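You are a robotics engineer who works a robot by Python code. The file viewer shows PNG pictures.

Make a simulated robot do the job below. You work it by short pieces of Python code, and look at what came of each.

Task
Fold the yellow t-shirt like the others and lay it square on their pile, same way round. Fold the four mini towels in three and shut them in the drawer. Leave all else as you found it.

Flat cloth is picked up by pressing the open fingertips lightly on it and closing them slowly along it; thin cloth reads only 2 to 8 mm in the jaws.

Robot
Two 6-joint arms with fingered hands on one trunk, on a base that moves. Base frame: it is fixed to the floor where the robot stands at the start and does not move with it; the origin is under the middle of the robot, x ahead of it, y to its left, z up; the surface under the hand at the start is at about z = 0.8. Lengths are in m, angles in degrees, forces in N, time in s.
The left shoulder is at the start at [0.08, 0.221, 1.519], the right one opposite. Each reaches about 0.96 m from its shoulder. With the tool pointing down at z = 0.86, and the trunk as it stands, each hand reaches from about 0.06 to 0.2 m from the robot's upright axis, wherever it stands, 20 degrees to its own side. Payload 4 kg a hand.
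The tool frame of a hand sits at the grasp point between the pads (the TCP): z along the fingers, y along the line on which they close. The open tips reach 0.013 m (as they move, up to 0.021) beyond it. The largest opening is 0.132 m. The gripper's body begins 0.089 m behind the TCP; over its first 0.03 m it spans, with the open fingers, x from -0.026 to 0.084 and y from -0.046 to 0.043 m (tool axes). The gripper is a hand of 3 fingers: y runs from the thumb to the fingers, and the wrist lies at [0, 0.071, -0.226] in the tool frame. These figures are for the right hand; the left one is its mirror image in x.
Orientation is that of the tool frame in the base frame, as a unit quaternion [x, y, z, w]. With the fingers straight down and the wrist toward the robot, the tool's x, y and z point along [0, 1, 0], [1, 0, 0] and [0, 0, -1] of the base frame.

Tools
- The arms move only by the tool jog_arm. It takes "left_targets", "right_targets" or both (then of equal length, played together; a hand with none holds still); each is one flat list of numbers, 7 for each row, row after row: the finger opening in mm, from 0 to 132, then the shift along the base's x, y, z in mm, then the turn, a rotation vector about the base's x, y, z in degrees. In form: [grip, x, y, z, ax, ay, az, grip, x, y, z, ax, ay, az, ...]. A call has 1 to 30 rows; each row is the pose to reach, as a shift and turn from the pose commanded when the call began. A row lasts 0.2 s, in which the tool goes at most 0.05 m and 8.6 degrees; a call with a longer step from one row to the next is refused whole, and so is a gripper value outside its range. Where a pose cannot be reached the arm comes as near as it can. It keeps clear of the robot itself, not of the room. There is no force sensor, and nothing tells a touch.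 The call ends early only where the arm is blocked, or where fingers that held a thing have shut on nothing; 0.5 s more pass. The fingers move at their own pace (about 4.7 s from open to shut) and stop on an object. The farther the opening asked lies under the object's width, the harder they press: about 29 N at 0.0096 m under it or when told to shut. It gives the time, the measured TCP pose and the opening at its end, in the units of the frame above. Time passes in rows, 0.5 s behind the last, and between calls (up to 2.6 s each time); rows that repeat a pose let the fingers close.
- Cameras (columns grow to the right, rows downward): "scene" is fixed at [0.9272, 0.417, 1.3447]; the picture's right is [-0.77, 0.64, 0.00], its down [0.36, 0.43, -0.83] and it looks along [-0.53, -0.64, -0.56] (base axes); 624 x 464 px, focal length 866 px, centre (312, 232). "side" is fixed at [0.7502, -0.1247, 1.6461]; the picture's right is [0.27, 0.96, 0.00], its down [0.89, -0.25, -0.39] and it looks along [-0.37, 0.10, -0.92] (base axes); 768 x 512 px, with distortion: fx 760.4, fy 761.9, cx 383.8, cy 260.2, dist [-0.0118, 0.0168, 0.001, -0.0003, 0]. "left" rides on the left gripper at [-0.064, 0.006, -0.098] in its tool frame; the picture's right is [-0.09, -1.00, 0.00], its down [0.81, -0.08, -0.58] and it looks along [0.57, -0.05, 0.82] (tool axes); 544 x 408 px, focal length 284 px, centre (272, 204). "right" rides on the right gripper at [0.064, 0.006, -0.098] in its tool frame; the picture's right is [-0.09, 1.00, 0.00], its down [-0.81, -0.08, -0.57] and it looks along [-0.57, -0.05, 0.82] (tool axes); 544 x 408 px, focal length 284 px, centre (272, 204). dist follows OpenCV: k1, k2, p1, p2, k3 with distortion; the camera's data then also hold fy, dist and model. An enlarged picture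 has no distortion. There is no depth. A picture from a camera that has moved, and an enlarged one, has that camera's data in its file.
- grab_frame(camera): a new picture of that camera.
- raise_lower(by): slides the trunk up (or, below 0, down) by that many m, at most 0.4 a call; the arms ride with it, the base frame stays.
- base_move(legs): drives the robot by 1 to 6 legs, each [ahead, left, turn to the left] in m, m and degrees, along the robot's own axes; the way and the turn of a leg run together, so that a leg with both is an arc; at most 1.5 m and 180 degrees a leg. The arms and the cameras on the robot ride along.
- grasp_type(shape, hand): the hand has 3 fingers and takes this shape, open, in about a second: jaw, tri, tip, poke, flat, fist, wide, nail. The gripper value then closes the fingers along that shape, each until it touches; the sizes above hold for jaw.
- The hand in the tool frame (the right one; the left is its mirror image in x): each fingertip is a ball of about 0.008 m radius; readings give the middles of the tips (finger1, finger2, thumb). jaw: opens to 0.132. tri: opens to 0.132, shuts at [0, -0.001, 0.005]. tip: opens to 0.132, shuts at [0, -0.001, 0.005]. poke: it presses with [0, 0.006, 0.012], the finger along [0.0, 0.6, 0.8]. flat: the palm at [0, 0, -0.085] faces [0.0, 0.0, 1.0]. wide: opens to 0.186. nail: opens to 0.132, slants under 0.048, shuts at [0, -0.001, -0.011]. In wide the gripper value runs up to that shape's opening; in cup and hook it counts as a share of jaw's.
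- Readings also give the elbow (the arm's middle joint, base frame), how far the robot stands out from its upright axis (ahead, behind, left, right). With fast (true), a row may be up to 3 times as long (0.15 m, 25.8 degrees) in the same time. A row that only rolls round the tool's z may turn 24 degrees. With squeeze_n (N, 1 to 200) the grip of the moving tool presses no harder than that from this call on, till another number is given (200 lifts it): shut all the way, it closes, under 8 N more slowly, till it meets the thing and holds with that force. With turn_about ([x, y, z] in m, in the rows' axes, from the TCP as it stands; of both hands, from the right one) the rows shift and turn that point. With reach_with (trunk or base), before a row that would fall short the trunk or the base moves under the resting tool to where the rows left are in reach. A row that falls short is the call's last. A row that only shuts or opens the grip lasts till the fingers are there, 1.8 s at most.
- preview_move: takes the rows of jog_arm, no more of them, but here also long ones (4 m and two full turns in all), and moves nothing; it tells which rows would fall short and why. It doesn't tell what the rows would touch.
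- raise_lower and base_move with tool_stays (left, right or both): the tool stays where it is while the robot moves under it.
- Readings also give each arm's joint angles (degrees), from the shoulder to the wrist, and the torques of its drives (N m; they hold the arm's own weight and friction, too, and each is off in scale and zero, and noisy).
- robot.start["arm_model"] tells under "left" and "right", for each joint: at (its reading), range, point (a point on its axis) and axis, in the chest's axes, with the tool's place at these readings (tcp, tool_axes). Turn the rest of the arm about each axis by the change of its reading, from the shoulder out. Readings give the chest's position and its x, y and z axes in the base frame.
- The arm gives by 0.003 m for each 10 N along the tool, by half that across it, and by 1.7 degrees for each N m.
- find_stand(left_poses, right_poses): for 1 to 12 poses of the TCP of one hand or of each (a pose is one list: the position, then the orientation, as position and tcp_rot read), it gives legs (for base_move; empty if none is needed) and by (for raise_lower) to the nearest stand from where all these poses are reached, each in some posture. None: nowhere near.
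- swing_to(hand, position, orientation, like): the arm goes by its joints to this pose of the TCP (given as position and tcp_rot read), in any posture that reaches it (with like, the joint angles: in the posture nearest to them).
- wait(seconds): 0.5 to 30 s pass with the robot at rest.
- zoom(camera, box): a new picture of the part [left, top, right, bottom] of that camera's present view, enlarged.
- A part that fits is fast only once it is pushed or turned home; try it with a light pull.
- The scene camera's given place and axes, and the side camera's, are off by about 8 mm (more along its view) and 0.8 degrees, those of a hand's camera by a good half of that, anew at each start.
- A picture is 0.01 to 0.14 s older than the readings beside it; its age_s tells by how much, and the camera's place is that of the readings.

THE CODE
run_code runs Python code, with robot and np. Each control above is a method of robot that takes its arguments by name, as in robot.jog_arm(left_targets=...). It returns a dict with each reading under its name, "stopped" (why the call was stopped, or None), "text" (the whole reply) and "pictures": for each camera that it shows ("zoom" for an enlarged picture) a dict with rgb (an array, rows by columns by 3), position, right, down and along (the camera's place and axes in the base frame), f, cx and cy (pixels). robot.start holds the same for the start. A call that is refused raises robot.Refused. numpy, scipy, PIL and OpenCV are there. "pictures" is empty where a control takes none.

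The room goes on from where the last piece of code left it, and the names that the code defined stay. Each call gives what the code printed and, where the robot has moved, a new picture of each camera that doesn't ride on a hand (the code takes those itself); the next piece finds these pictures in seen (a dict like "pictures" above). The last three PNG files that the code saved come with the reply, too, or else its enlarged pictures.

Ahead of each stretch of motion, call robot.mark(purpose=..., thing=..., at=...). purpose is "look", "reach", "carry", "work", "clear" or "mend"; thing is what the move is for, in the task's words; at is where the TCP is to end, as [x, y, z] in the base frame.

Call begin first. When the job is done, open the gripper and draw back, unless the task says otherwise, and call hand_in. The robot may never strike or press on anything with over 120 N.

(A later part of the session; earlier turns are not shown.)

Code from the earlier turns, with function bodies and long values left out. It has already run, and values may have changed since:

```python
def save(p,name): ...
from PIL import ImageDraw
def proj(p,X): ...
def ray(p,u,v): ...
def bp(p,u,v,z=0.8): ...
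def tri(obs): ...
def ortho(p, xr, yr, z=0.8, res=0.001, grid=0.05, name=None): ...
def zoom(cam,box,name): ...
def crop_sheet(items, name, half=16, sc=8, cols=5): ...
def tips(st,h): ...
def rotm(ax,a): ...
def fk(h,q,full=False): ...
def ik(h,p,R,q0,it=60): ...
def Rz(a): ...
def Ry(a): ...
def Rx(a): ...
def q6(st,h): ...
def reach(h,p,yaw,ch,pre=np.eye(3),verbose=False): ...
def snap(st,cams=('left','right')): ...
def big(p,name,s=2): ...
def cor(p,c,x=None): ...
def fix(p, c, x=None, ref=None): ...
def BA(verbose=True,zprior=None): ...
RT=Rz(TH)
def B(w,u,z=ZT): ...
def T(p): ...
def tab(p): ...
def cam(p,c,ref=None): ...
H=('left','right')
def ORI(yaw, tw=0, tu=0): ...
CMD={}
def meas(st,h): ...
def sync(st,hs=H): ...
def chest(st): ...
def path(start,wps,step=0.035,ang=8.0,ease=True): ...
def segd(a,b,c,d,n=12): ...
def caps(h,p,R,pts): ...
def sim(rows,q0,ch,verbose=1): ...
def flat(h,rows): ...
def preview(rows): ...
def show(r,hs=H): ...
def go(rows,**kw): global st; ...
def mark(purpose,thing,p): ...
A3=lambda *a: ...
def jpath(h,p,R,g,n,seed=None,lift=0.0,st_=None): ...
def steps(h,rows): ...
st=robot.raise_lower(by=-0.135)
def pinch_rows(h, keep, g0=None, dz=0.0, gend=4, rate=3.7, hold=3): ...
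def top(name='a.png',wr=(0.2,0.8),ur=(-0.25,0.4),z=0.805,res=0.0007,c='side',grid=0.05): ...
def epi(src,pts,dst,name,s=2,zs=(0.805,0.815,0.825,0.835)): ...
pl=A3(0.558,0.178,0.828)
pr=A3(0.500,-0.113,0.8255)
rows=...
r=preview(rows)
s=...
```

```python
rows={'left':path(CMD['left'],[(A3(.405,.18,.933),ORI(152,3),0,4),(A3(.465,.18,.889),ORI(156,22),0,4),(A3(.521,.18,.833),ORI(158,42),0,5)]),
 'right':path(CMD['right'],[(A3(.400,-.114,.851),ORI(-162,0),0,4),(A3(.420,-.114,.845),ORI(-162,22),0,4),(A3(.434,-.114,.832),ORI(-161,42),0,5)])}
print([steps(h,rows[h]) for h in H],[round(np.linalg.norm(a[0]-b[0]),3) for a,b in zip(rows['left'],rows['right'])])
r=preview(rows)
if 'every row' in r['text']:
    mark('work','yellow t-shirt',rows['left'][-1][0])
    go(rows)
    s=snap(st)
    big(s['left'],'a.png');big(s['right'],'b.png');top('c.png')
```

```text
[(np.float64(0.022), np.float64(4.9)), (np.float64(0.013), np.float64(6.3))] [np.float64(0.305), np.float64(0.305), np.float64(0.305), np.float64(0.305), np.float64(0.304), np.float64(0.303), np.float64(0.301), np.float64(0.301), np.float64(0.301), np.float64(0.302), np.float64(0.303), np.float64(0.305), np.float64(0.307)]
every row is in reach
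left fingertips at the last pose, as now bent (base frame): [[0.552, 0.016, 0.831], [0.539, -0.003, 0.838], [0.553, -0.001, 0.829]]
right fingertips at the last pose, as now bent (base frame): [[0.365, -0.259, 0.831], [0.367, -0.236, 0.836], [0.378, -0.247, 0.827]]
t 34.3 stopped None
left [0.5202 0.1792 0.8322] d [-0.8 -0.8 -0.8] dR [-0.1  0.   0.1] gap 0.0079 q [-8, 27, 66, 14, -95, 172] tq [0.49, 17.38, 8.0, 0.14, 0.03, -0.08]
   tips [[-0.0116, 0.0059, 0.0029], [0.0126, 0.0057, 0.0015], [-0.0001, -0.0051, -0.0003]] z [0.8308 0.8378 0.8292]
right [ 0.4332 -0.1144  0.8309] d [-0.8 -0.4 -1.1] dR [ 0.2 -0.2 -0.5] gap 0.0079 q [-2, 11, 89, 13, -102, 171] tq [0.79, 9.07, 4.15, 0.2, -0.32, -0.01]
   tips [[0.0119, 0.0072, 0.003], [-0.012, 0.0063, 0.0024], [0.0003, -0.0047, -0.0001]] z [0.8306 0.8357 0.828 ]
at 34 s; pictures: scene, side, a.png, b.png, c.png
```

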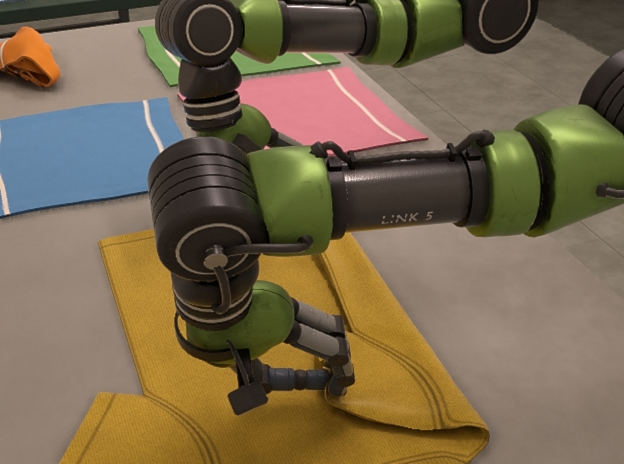

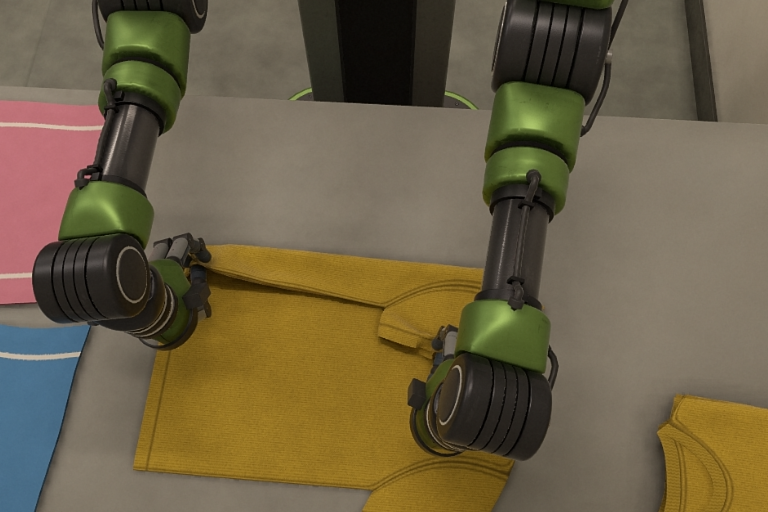

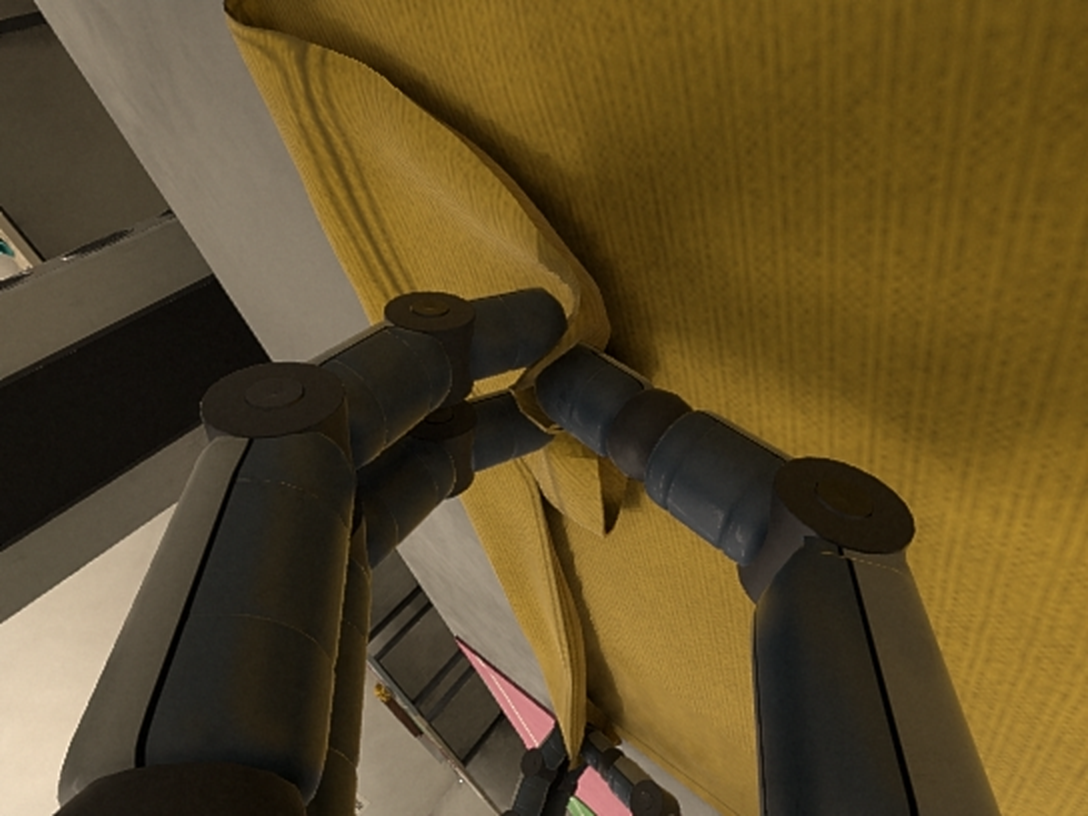

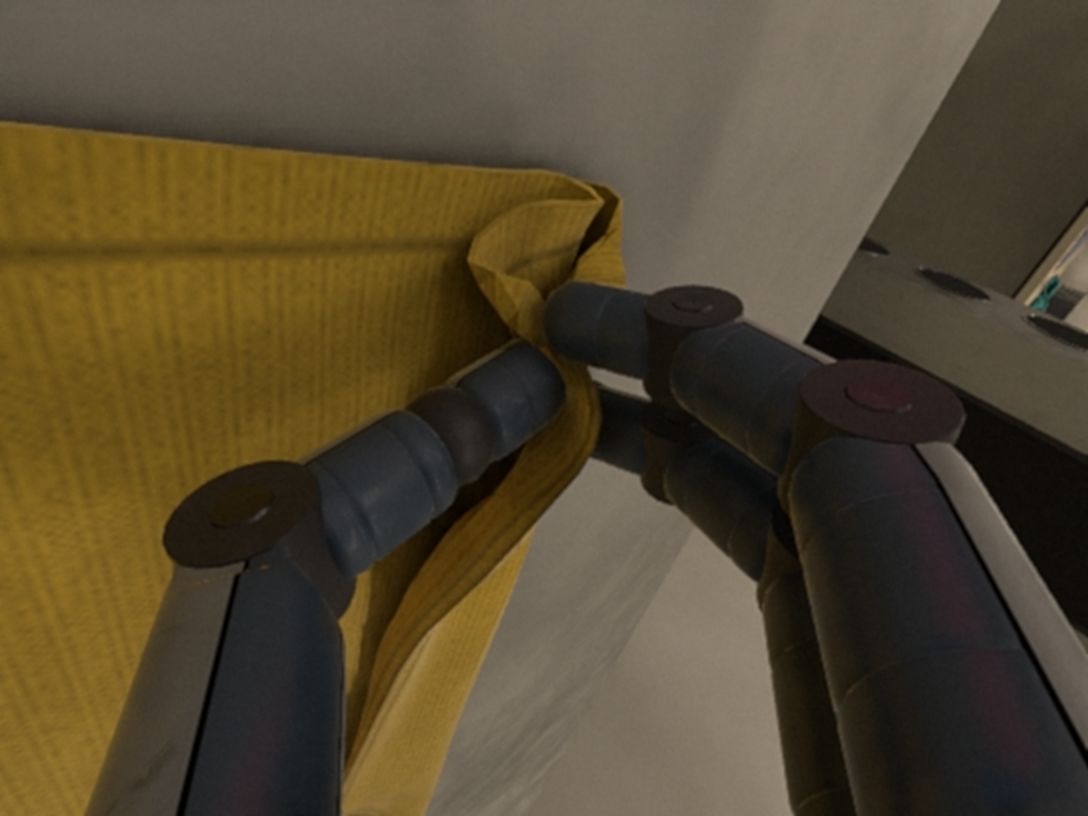

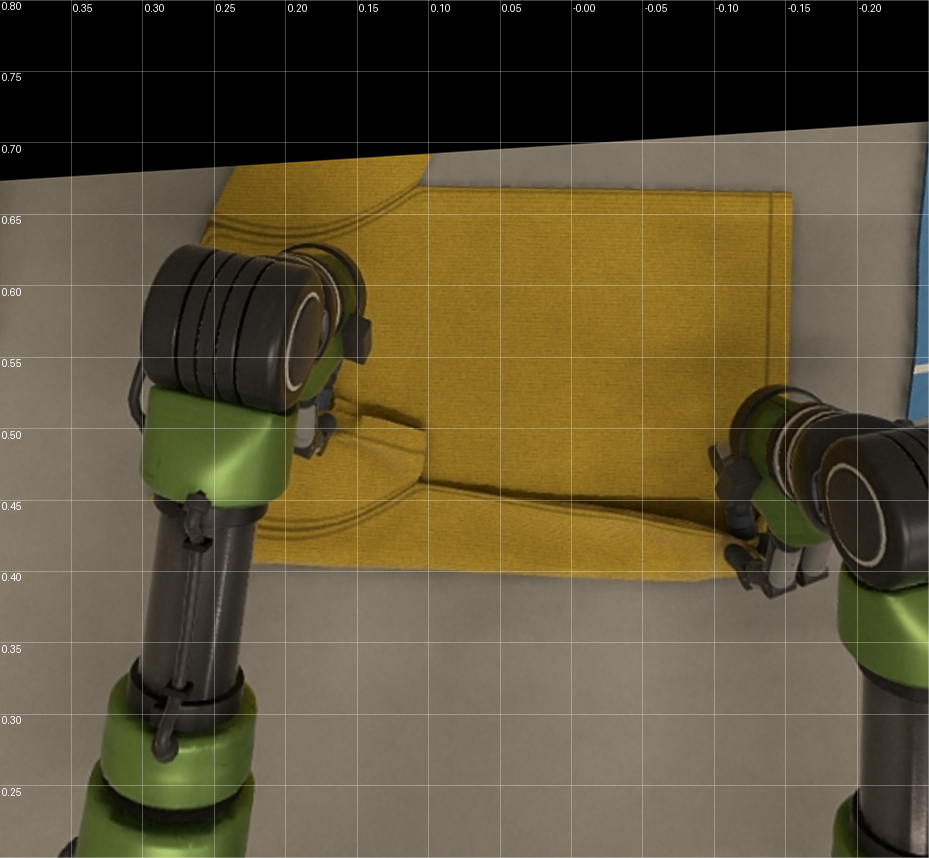

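```python
rows={'left':path(CMD['left'],[(A3(.536,.179,.832),ORI(158,42),0,3)]),
 'right':path(CMD['right'],[(A3(.455,-.117,.831),ORI(-161,42),0,3)])}
mark('work','yellow t-shirt',rows['left'][-1][0])
go(rows)
s=snap(st)
big(s['right'],'a.png');ortho(cam(s['right'],'right'),(0.36,0.56),(-0.18,0.02),z=0.807,res=0.0003,grid=0.02,name='b.png');top('c.png',z=0.807)
```

```text
t 35.4 stopped None
left [0.5356 0.1778 0.8306] d [-0.4 -1.2 -1.4] dR [-0.1  0.   0.1] gap 0.0079 q [-8, 30, 61, 14, -93, 172] tq [0.09, 19.02, 7.58, 0.2, 0.02, -0.09]
   tips [[-0.0116, 0.0059, 0.0029], [0.0126, 0.0057, 0.0015], [-0.0001, -0.0051, -0.0003]] z [0.8292 0.8362 0.8276]
right [ 0.4539 -0.1177  0.8298] d [-1.1 -0.7 -1.2] dR [ 0.1 -0.1 -0.4] gap 0.0079 q [-2, 14, 85, 13, -101, 170] tq [0.38, 10.34, 3.91, 0.15, -0.22, -0.03]
   tips [[0.0119, 0.0072, 0.003], [-0.012, 0.0063, 0.0024], [0.0003, -0.0047, -0.0001]] z [0.8295 0.8346 0.8268]
at 35 s; pictures: scene, side, a.png, b.png, c.png
```

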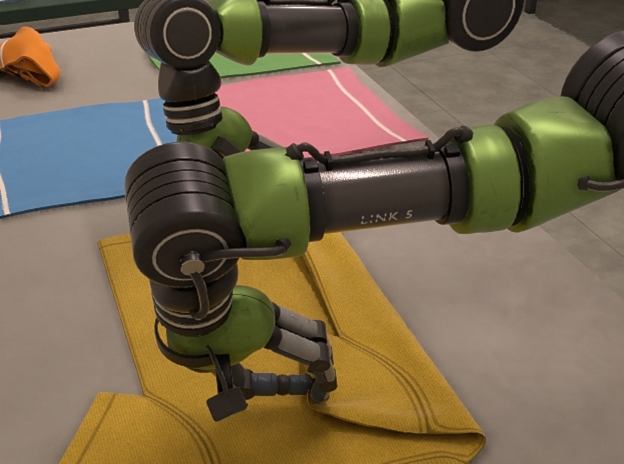

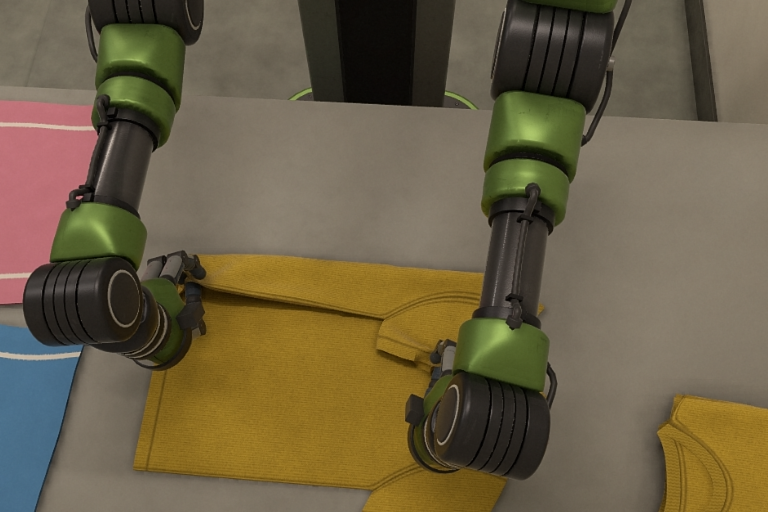

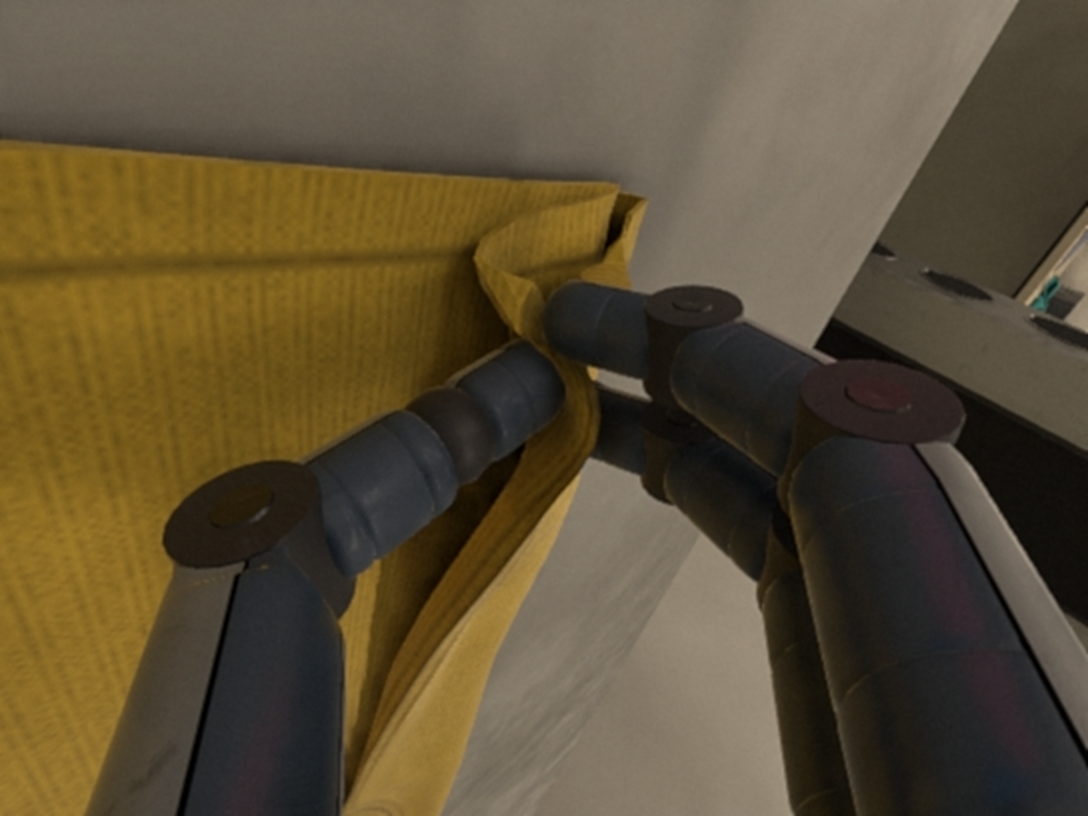

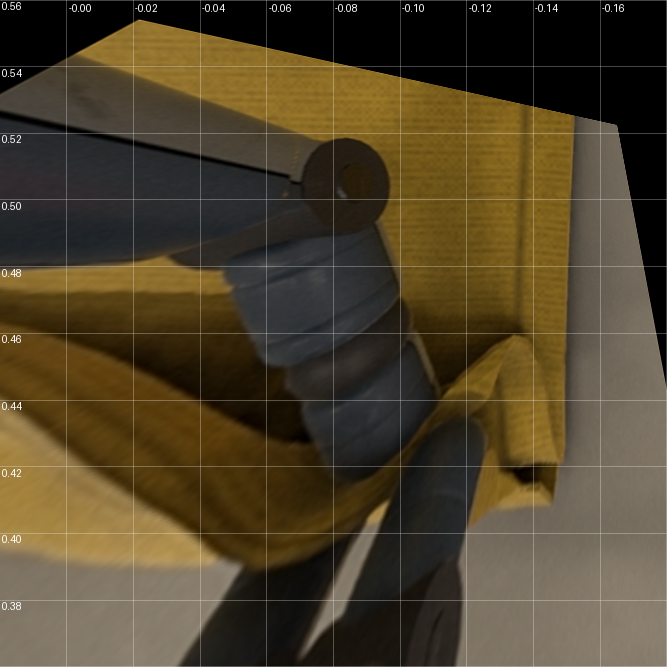

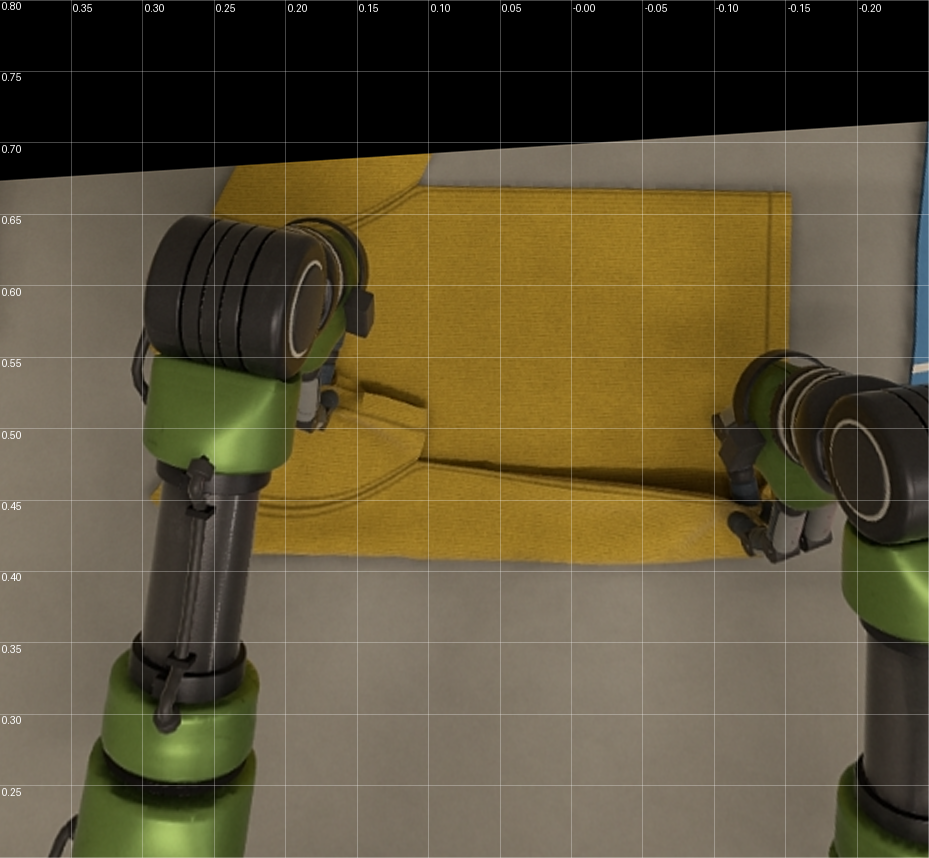

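```python
fl=A3(0.742,0.180,0.845);fr=A3(0.650,-0.128,0.845)
rows={'left':path(CMD['left'],[(A3(.538,.179,.835),ORI(158,42),24,5),(A3(.565,.179,.868),ORI(158,34),24,3),(A3(.67,.18,.885),ORI(161,12),20,4),(fl,ORI(162),18,4)]),
 'right':path(CMD['right'],[(A3(.457,-.117,.834),ORI(-161,42),24,5),(A3(.484,-.118,.867),ORI(-161,34),24,3),(A3(.58,-.123,.885),ORI(-163,12),20,4),(fr,ORI(-165),18,4)])}
print([steps(h,rows[h]) for h in H])
r=preview(rows)
if 'every row' in r['text']:
    mark('clear','yellow t-shirt',rows['left'][7][0])
    go({h:rows[h][:8] for h in H})
    s=snap(st)
    big(s['left'],'a.png');big(s['right'],'b.png');top('c.png',z=0.807)
```

```text
[(np.float64(0.031), np.float64(5.6)), (np.float64(0.028), np.float64(5.5))]
every row is in reach
left fingertips at the last pose, as now bent (base frame): [[0.762, -0.056, 0.841], [0.748, -0.076, 0.842], [0.764, -0.072, 0.844]]
right fingertips at the last pose, as now bent (base frame): [[0.566, -0.342, 0.841], [0.567, -0.318, 0.841], [0.578, -0.331, 0.844]]
t 38.4 stopped None
left [0.5652 0.178  0.8675] d [ 0.2 -1.  -0.5] dR [ 0.1 -0.   0.1] gap 0.0223 q [-8, 29, 70, 13, -93, 172] tq [0.49, 18.51, 7.79, 0.26, -0.01, -0.08]
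   tips [[-0.012, 0.0198, 0.0055], [0.0123, 0.0199, 0.0048], [-0.0005, -0.0221, 0.0045]] z [0.8707 0.8764 0.8522]
right [ 0.483  -0.1183  0.8664] d [-1.  -0.3 -0.6] dR [-0.   0.1 -0.5] gap 0.023 q [-2, 15, 92, 12, -101, 170] tq [0.42, 10.44, 3.68, 0.14, -0.16, 0.0]
   tips [[0.012, 0.02, 0.0042], [-0.0126, 0.0201, 0.0056], [-0.0004, -0.0207, 0.0042]] z [0.8713 0.8747 0.852 ]
at 38 s; pictures: scene, side, a.png, b.png, c.png
```

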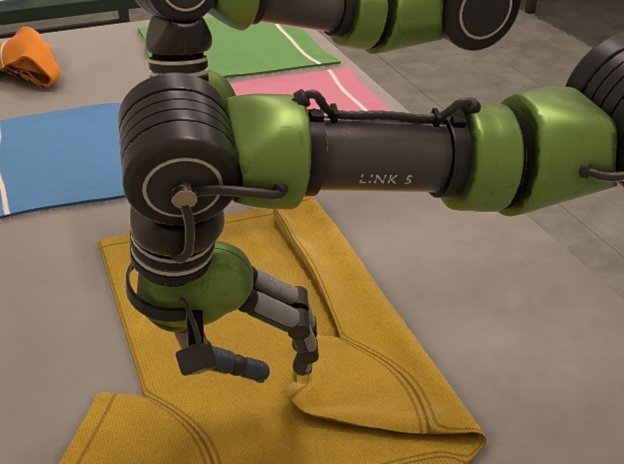

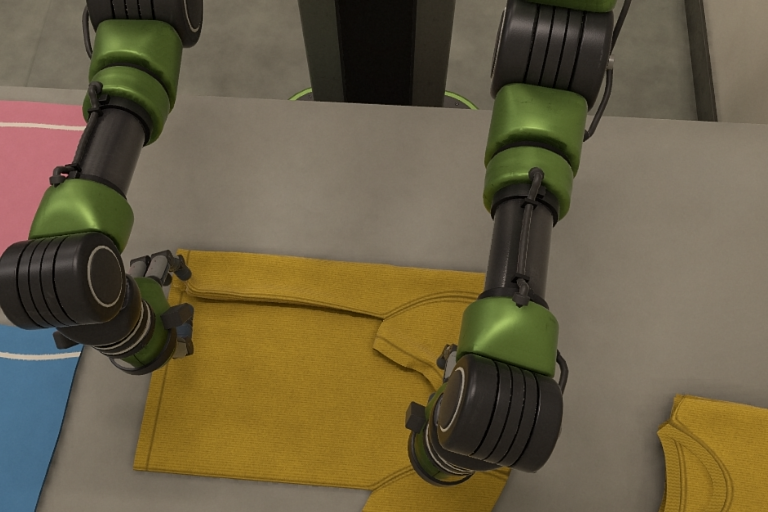

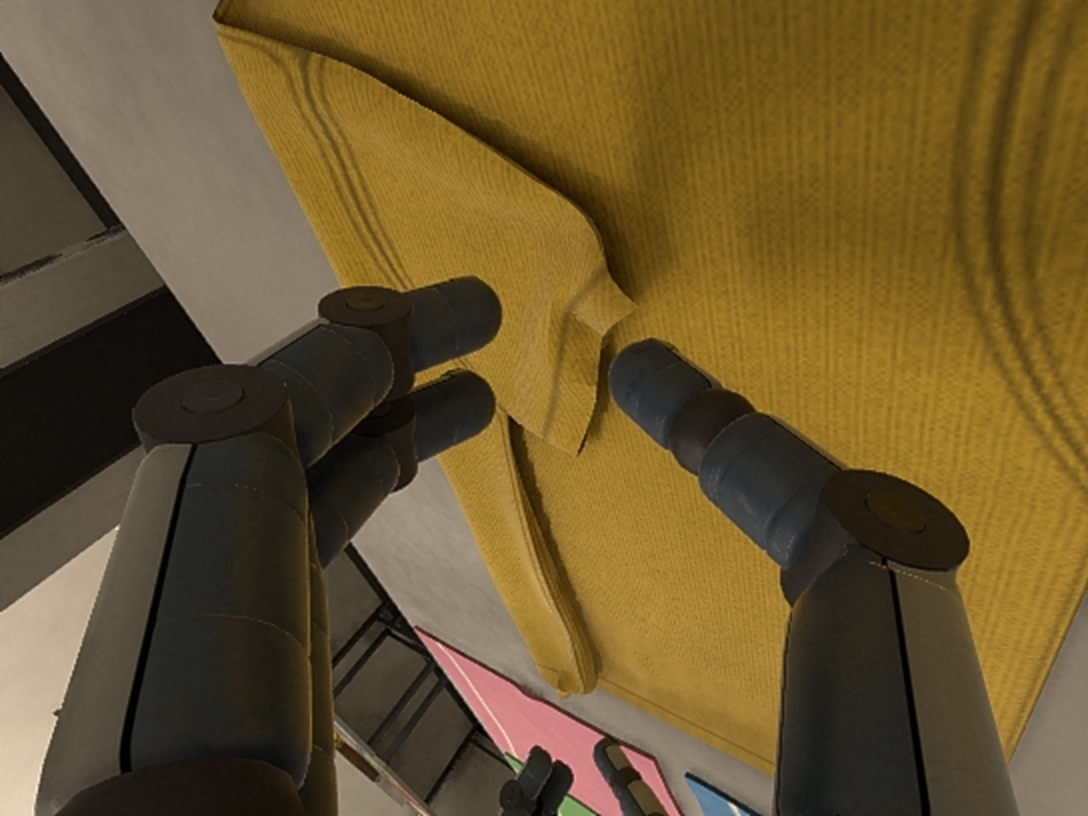

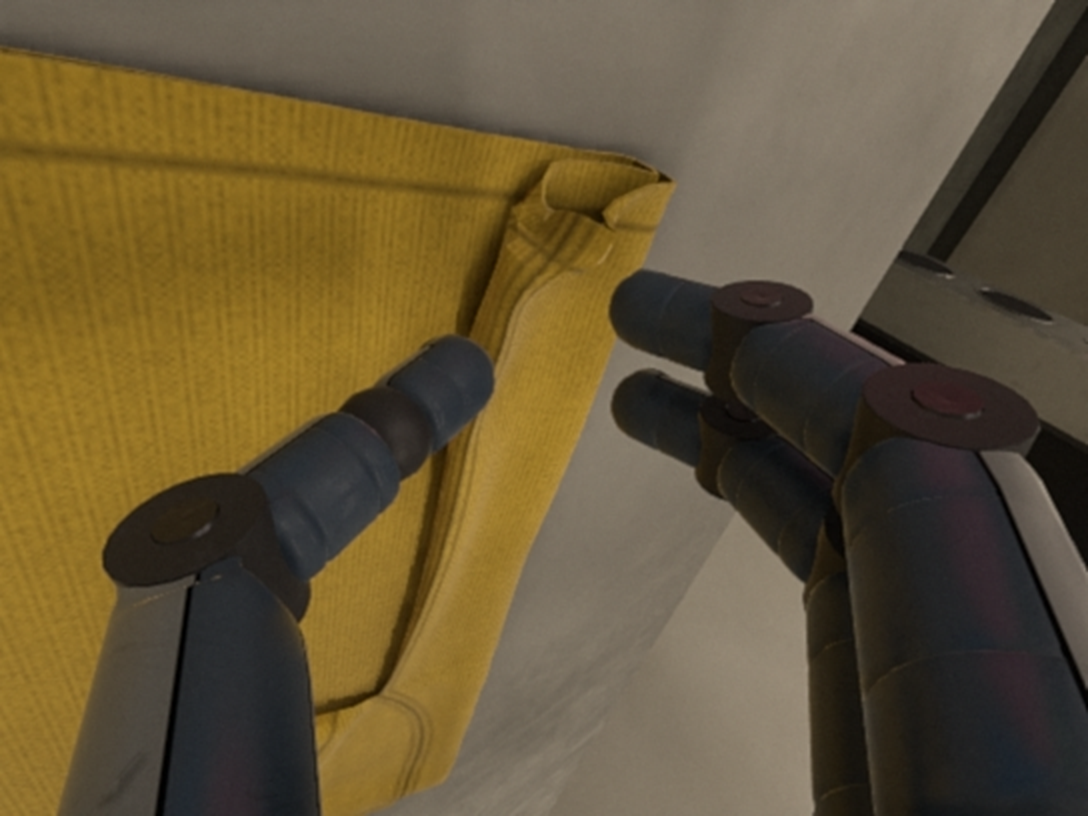

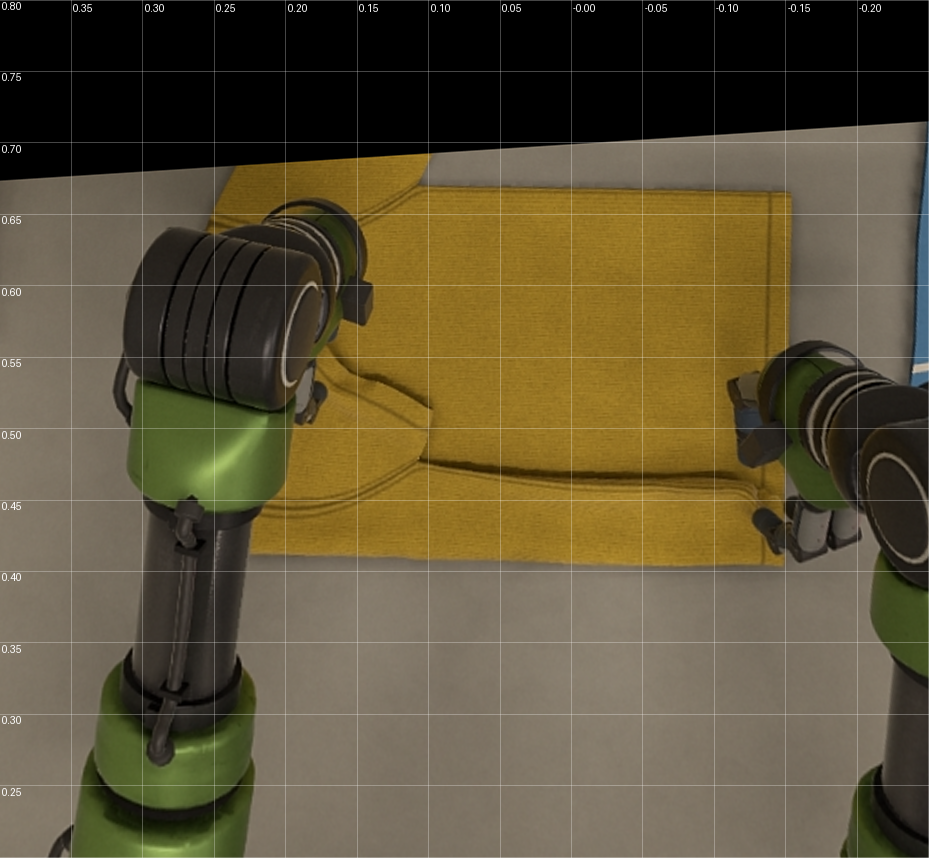

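```python
mark('reach','yellow t-shirt',fl)
go({h:rows[h][8:] for h in H})
s=snap(st)
def overlay(p,c,name,pts,wr,ur,z=0.805,res=0.0003,grid=0.02):
    im=ortho(cam(p,c),wr,ur,z=z,res=res,grid=grid);d=ImageDraw.Draw(im)
    for X in pts:
        x=(ur[1]-X[1])/res;y=(wr[1]-X[0])/res;r=0.008/res;d.ellipse([x-r,y-r,x+r,y+r],outline=(255,0,0))
    im.save(name)
def ttips(h): return tips(st,h)@RT
overlay(s['left'],'left','a.png',ttips('left'),(0.64,0.82),(0.06,0.26))
overlay(s['right'],'right','b.png',ttips('right'),(0.56,0.74),(-0.19,0.0))
```

```text
t 40.5 stopped None
left [0.7418 0.1791 0.8441] d [-0.2 -0.9 -0.9] dR [ 0.   0.  -0.1] gap 0.0198 q [-8, 37, 54, 8, -51, 167] tq [0.65, 20.65, 7.92, 0.16, 0.7, -0.14]
   tips [[-0.0121, 0.0166, 0.0048], [0.0123, 0.0173, 0.0045], [-0.0006, -0.0182, 0.0048]] z [0.8393 0.8396 0.8393]
right [ 0.6492 -0.1289  0.8439] d [-0.8 -0.9 -1.1] dR [ 0.2  0.  -0.1] gap 0.0184 q [-1, 18, 83, 10, -63, 165] tq [0.65, 12.14, 4.42, 0.23, 0.66, -0.05]
   tips [[0.0118, 0.0182, 0.0046], [-0.0122, 0.0163, 0.0045], [0.0003, -0.0183, 0.0044]] z [0.8393 0.8394 0.8395]
at 41 s; pictures: scene, side, a.png, b.png
```

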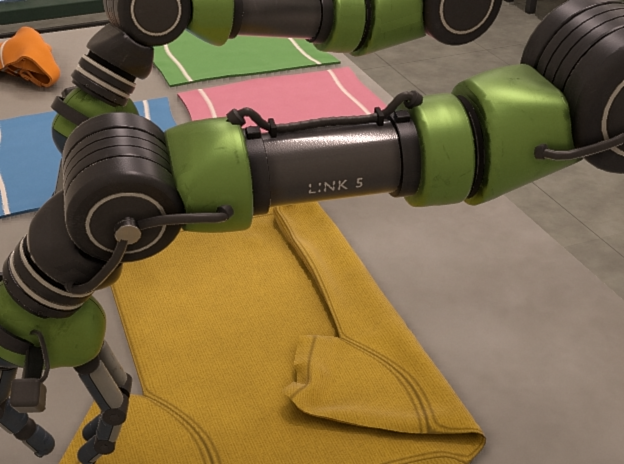

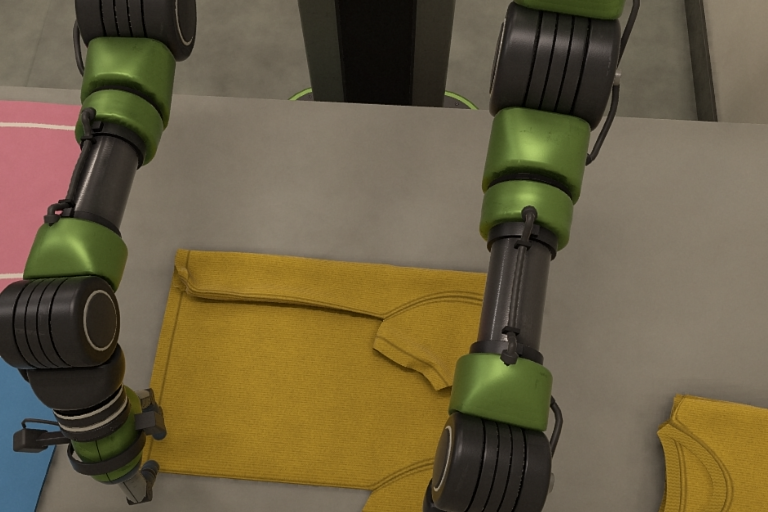

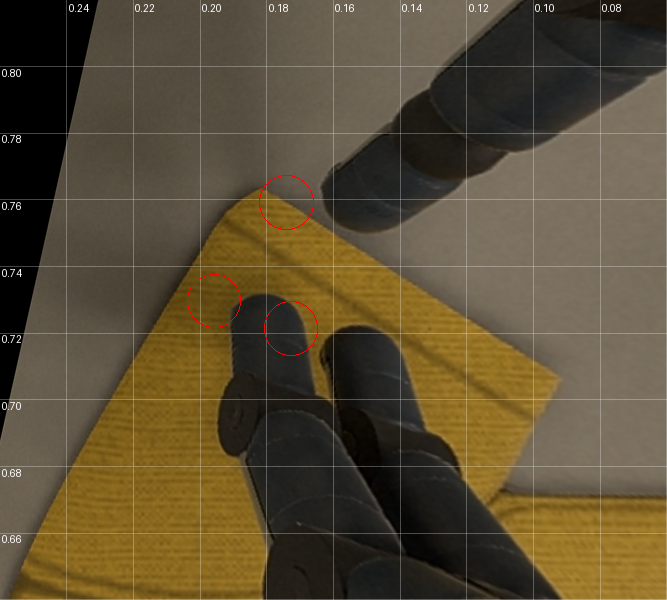

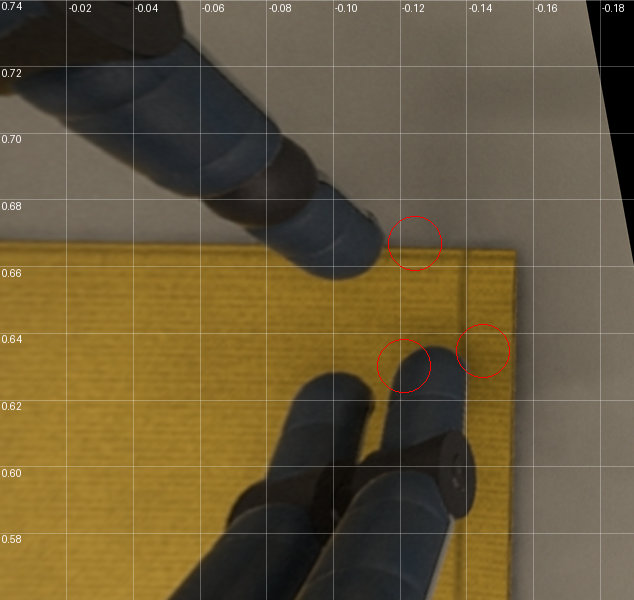

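```python
sync(st)
def pinch2(p,R,g0,keep,n=None,hold=2,dz=0.0):
    # keep=+1: fingers stay, -1: thumb stays
    y=R[:,1].copy();y[2]=0;y/=np.linalg.norm(y)
    n=n or int(np.ceil(g0/3.6));tot=(g0/2000+0.008-0.007) if keep>0 else (g0/2000+0.008-0.004);rows=[]
    for i in range(1,n+1):
        rows.append((p+keep*y*tot*i/n+[0,0,dz*i/n],R,g0*(1-i/n)))
    return rows+[rows[-1]]*hold
pl=A3(0.746,0.178,0.8128);pr=A3(0.655,-0.1265,0.8128)
Rl=ORI(162,5);Rr=ORI(-165,5)
rows={'left':path(CMD['left'],[(pl+[0,0,0.009],Rl,18,2),(pl,Rl,18,3)])+pinch2(pl,Rl,18,1),
      'right':path(CMD['right'],[(pr+[0,0,0.009],Rr,18,2),(pr,Rr,18,3)])+pinch2(pr,Rr,18,1)}
mark('reach','yellow t-shirt',pl)
go(rows)
s=snap(st)
big(s['left'],'a.png');big(s['right'],'b.png');top('c.png',z=0.805)
```

```text
t 43.5 stopped None
left [0.7368 0.1808 0.8125] d [ 0.4 -0.3 -0.3] dR [-0.3 -0.1 -0.2] gap 0.0101 q [-8, 42, 40, 10, -48, 165] tq [1.1, 20.99, 7.86, 0.25, 0.33, -0.17]
   tips [[-0.0119, 0.0067, 0.0023], [0.0119, 0.0051, 0.0019], [0.0004, -0.0047, -0.0002]] z [0.8104 0.8114 0.8123]
right [ 0.6455 -0.1286  0.8131] d [0.2 0.5 0.3] dR [ 0.1  0.1 -0.1] gap 0.0104 q [-1, 21, 75, 10, -62, 165] tq [0.54, 11.89, 3.39, 0.01, 0.28, -0.07]
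   tips [[0.0129, 0.0063, 0.0019], [-0.0115, 0.0075, 0.0026], [-0.0007, -0.0042, -0.0012]] z [0.8114 0.8114 0.814 ]
at 43 s; pictures: scene, side, a.png, b.png, c.png
```

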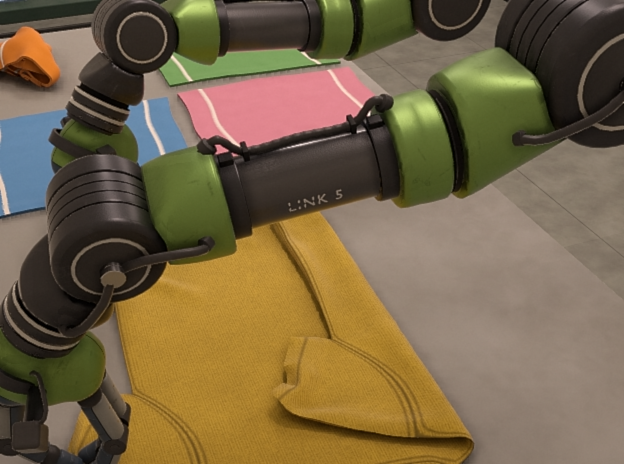

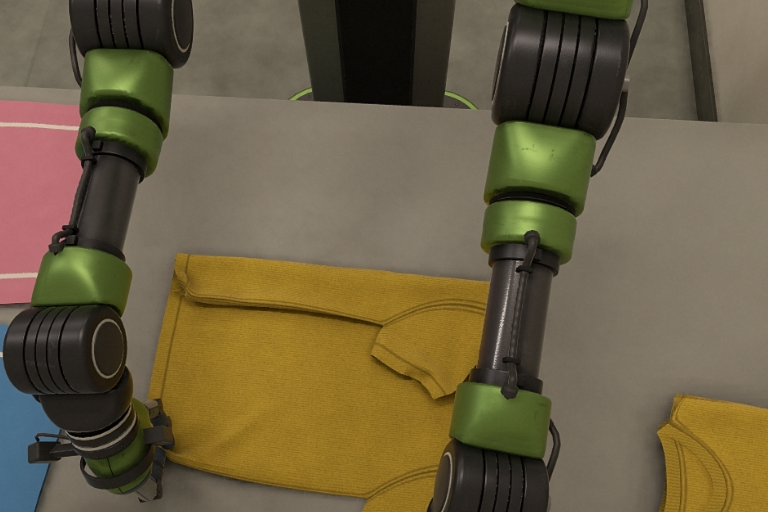

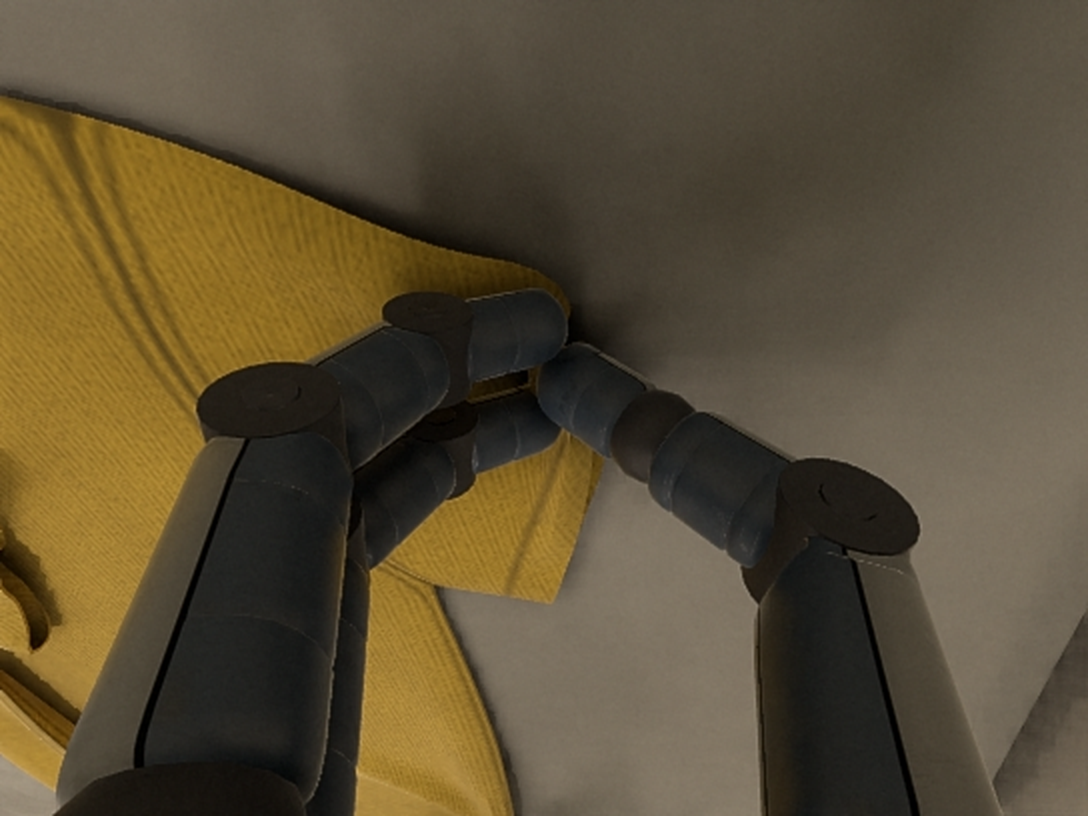

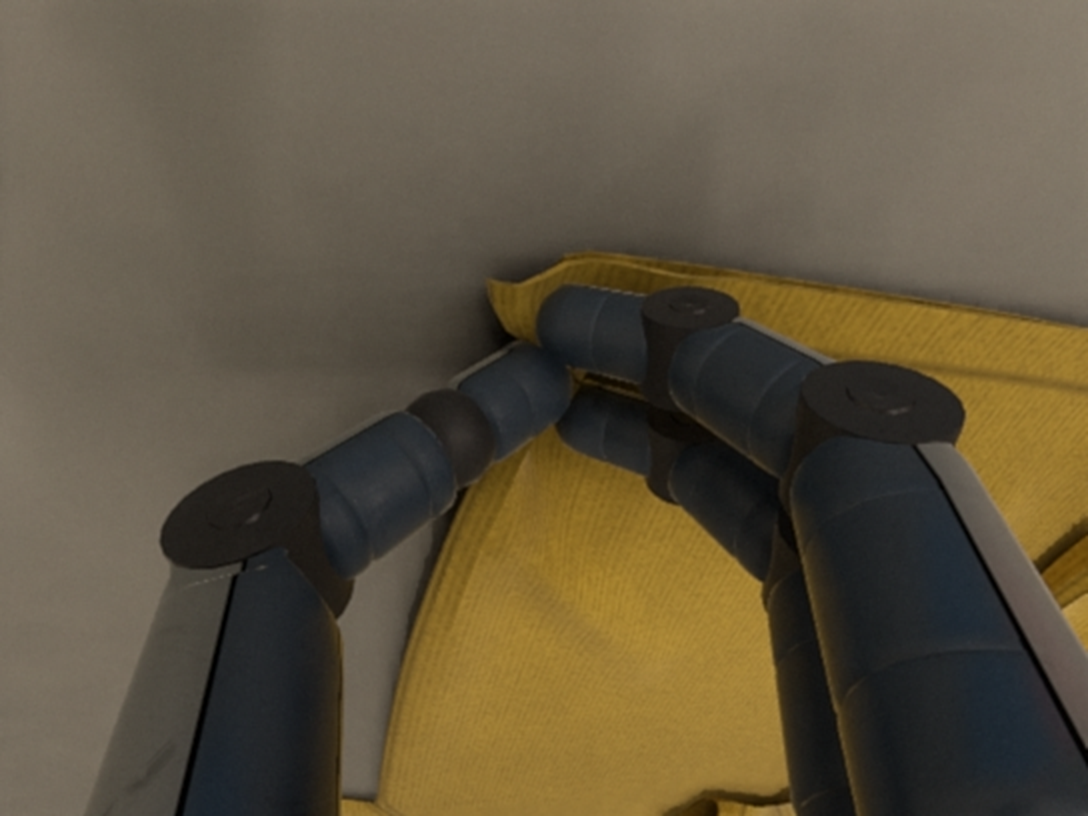

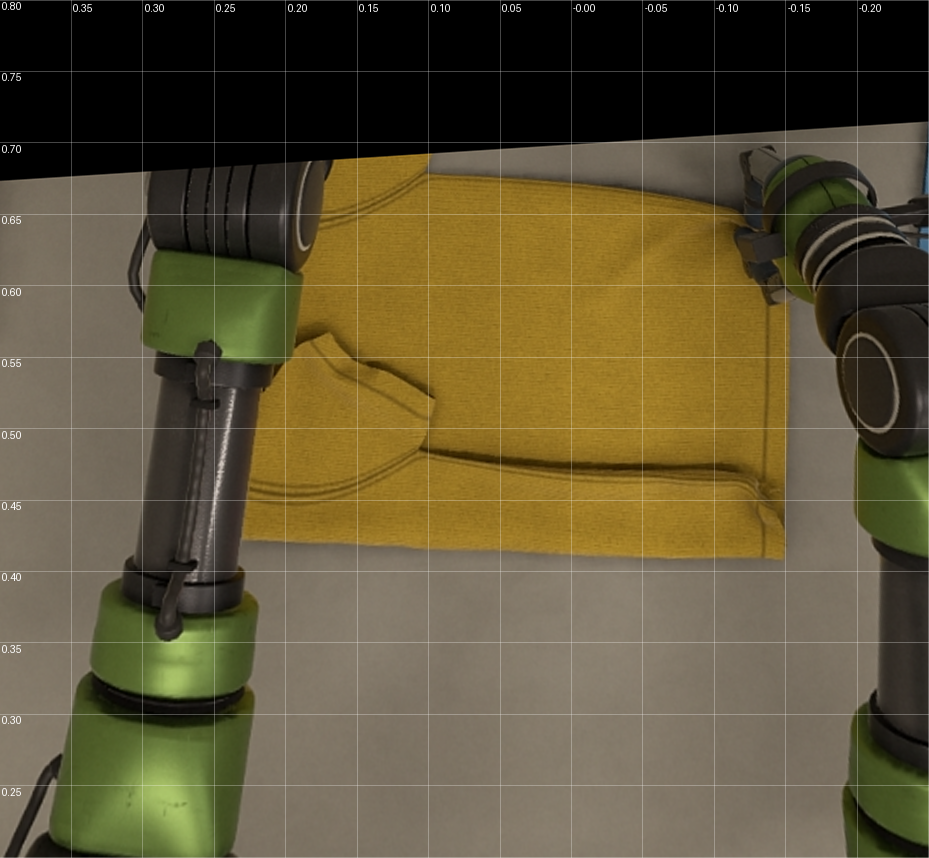

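```python
rows={'left':path(CMD['left'],[(A3(.728,.180,.835),ORI(162,3),0,3),(A3(.675,.180,.892),ORI(161,-4),0,4),(A3(.615,.180,.938),ORI(159,-12),0,4)]),
 'right':path(CMD['right'],[(A3(.639,-.128,.829),ORI(-165,3),0,3),(A3(.620,-.128,.847),ORI(-164,-4),0,4),(A3(.599,-.128,.855),ORI(-163,-12),0,4)])}
print([steps(h,rows[h]) for h in H],[round(np.linalg.norm(a[0]-b[0]),3) for a,b in zip(rows['left'],rows['right'])])
r=preview(rows)
if 'every row' in r['text']:
    mark('work','yellow t-shirt',A3(.487,.18,.84))
    go({h:rows[h][:5] for h in H})
    s=snap(st)
    big(s['left'],'a.png');big(s['right'],'b.png')
```

```text
[(np.float64(0.022), np.float64(2.1)), (np.float64(0.007), np.float64(2.0))] [np.float64(0.322), np.float64(0.321), np.float64(0.321), np.float64(0.32), np.float64(0.318), np.float64(0.317), np.float64(0.316), np.float64(0.316), np.float64(0.317), np.float64(0.318), np.float64(0.319)]
every row is in reach
left fingertips at the last pose, as now bent (base frame): [[0.643, -0.014, 0.936], [0.629, -0.034, 0.934], [0.643, -0.03, 0.94]]
right fingertips at the last pose, as now bent (base frame): [[0.52, -0.326, 0.853], [0.52, -0.302, 0.85], [0.531, -0.314, 0.857]]
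t 45.0 stopped None
left [0.7054 0.1802 0.8621] d [-0.9  0.2  0.2] dR [-0.3  0.3  0. ] gap 0.0101 q [-8, 29, 69, 8, -59, 168] tq [0.77, 19.62, 8.2, 0.24, 0.55, -0.19]
   tips [[-0.0119, 0.0067, 0.0023], [0.0119, 0.0051, 0.0019], [0.0004, -0.0047, -0.0002]] z [0.8597 0.8602 0.8623]
right [ 0.6303 -0.1276  0.8388] d [-0.2  0.4 -0.3] dR [ 0.2  0.  -0. ] gap 0.0101 q [-1, 15, 87, 10, -62, 164] tq [0.78, 11.8, 4.25, 0.13, 0.51, -0.06]
   tips [[0.0119, 0.0049, 0.0025], [-0.0115, 0.0075, 0.0026], [-0.0007, -0.0042, -0.0012]] z [0.8363 0.8361 0.84  ]
at 45 s; pictures: scene, side, a.png, b.png
```

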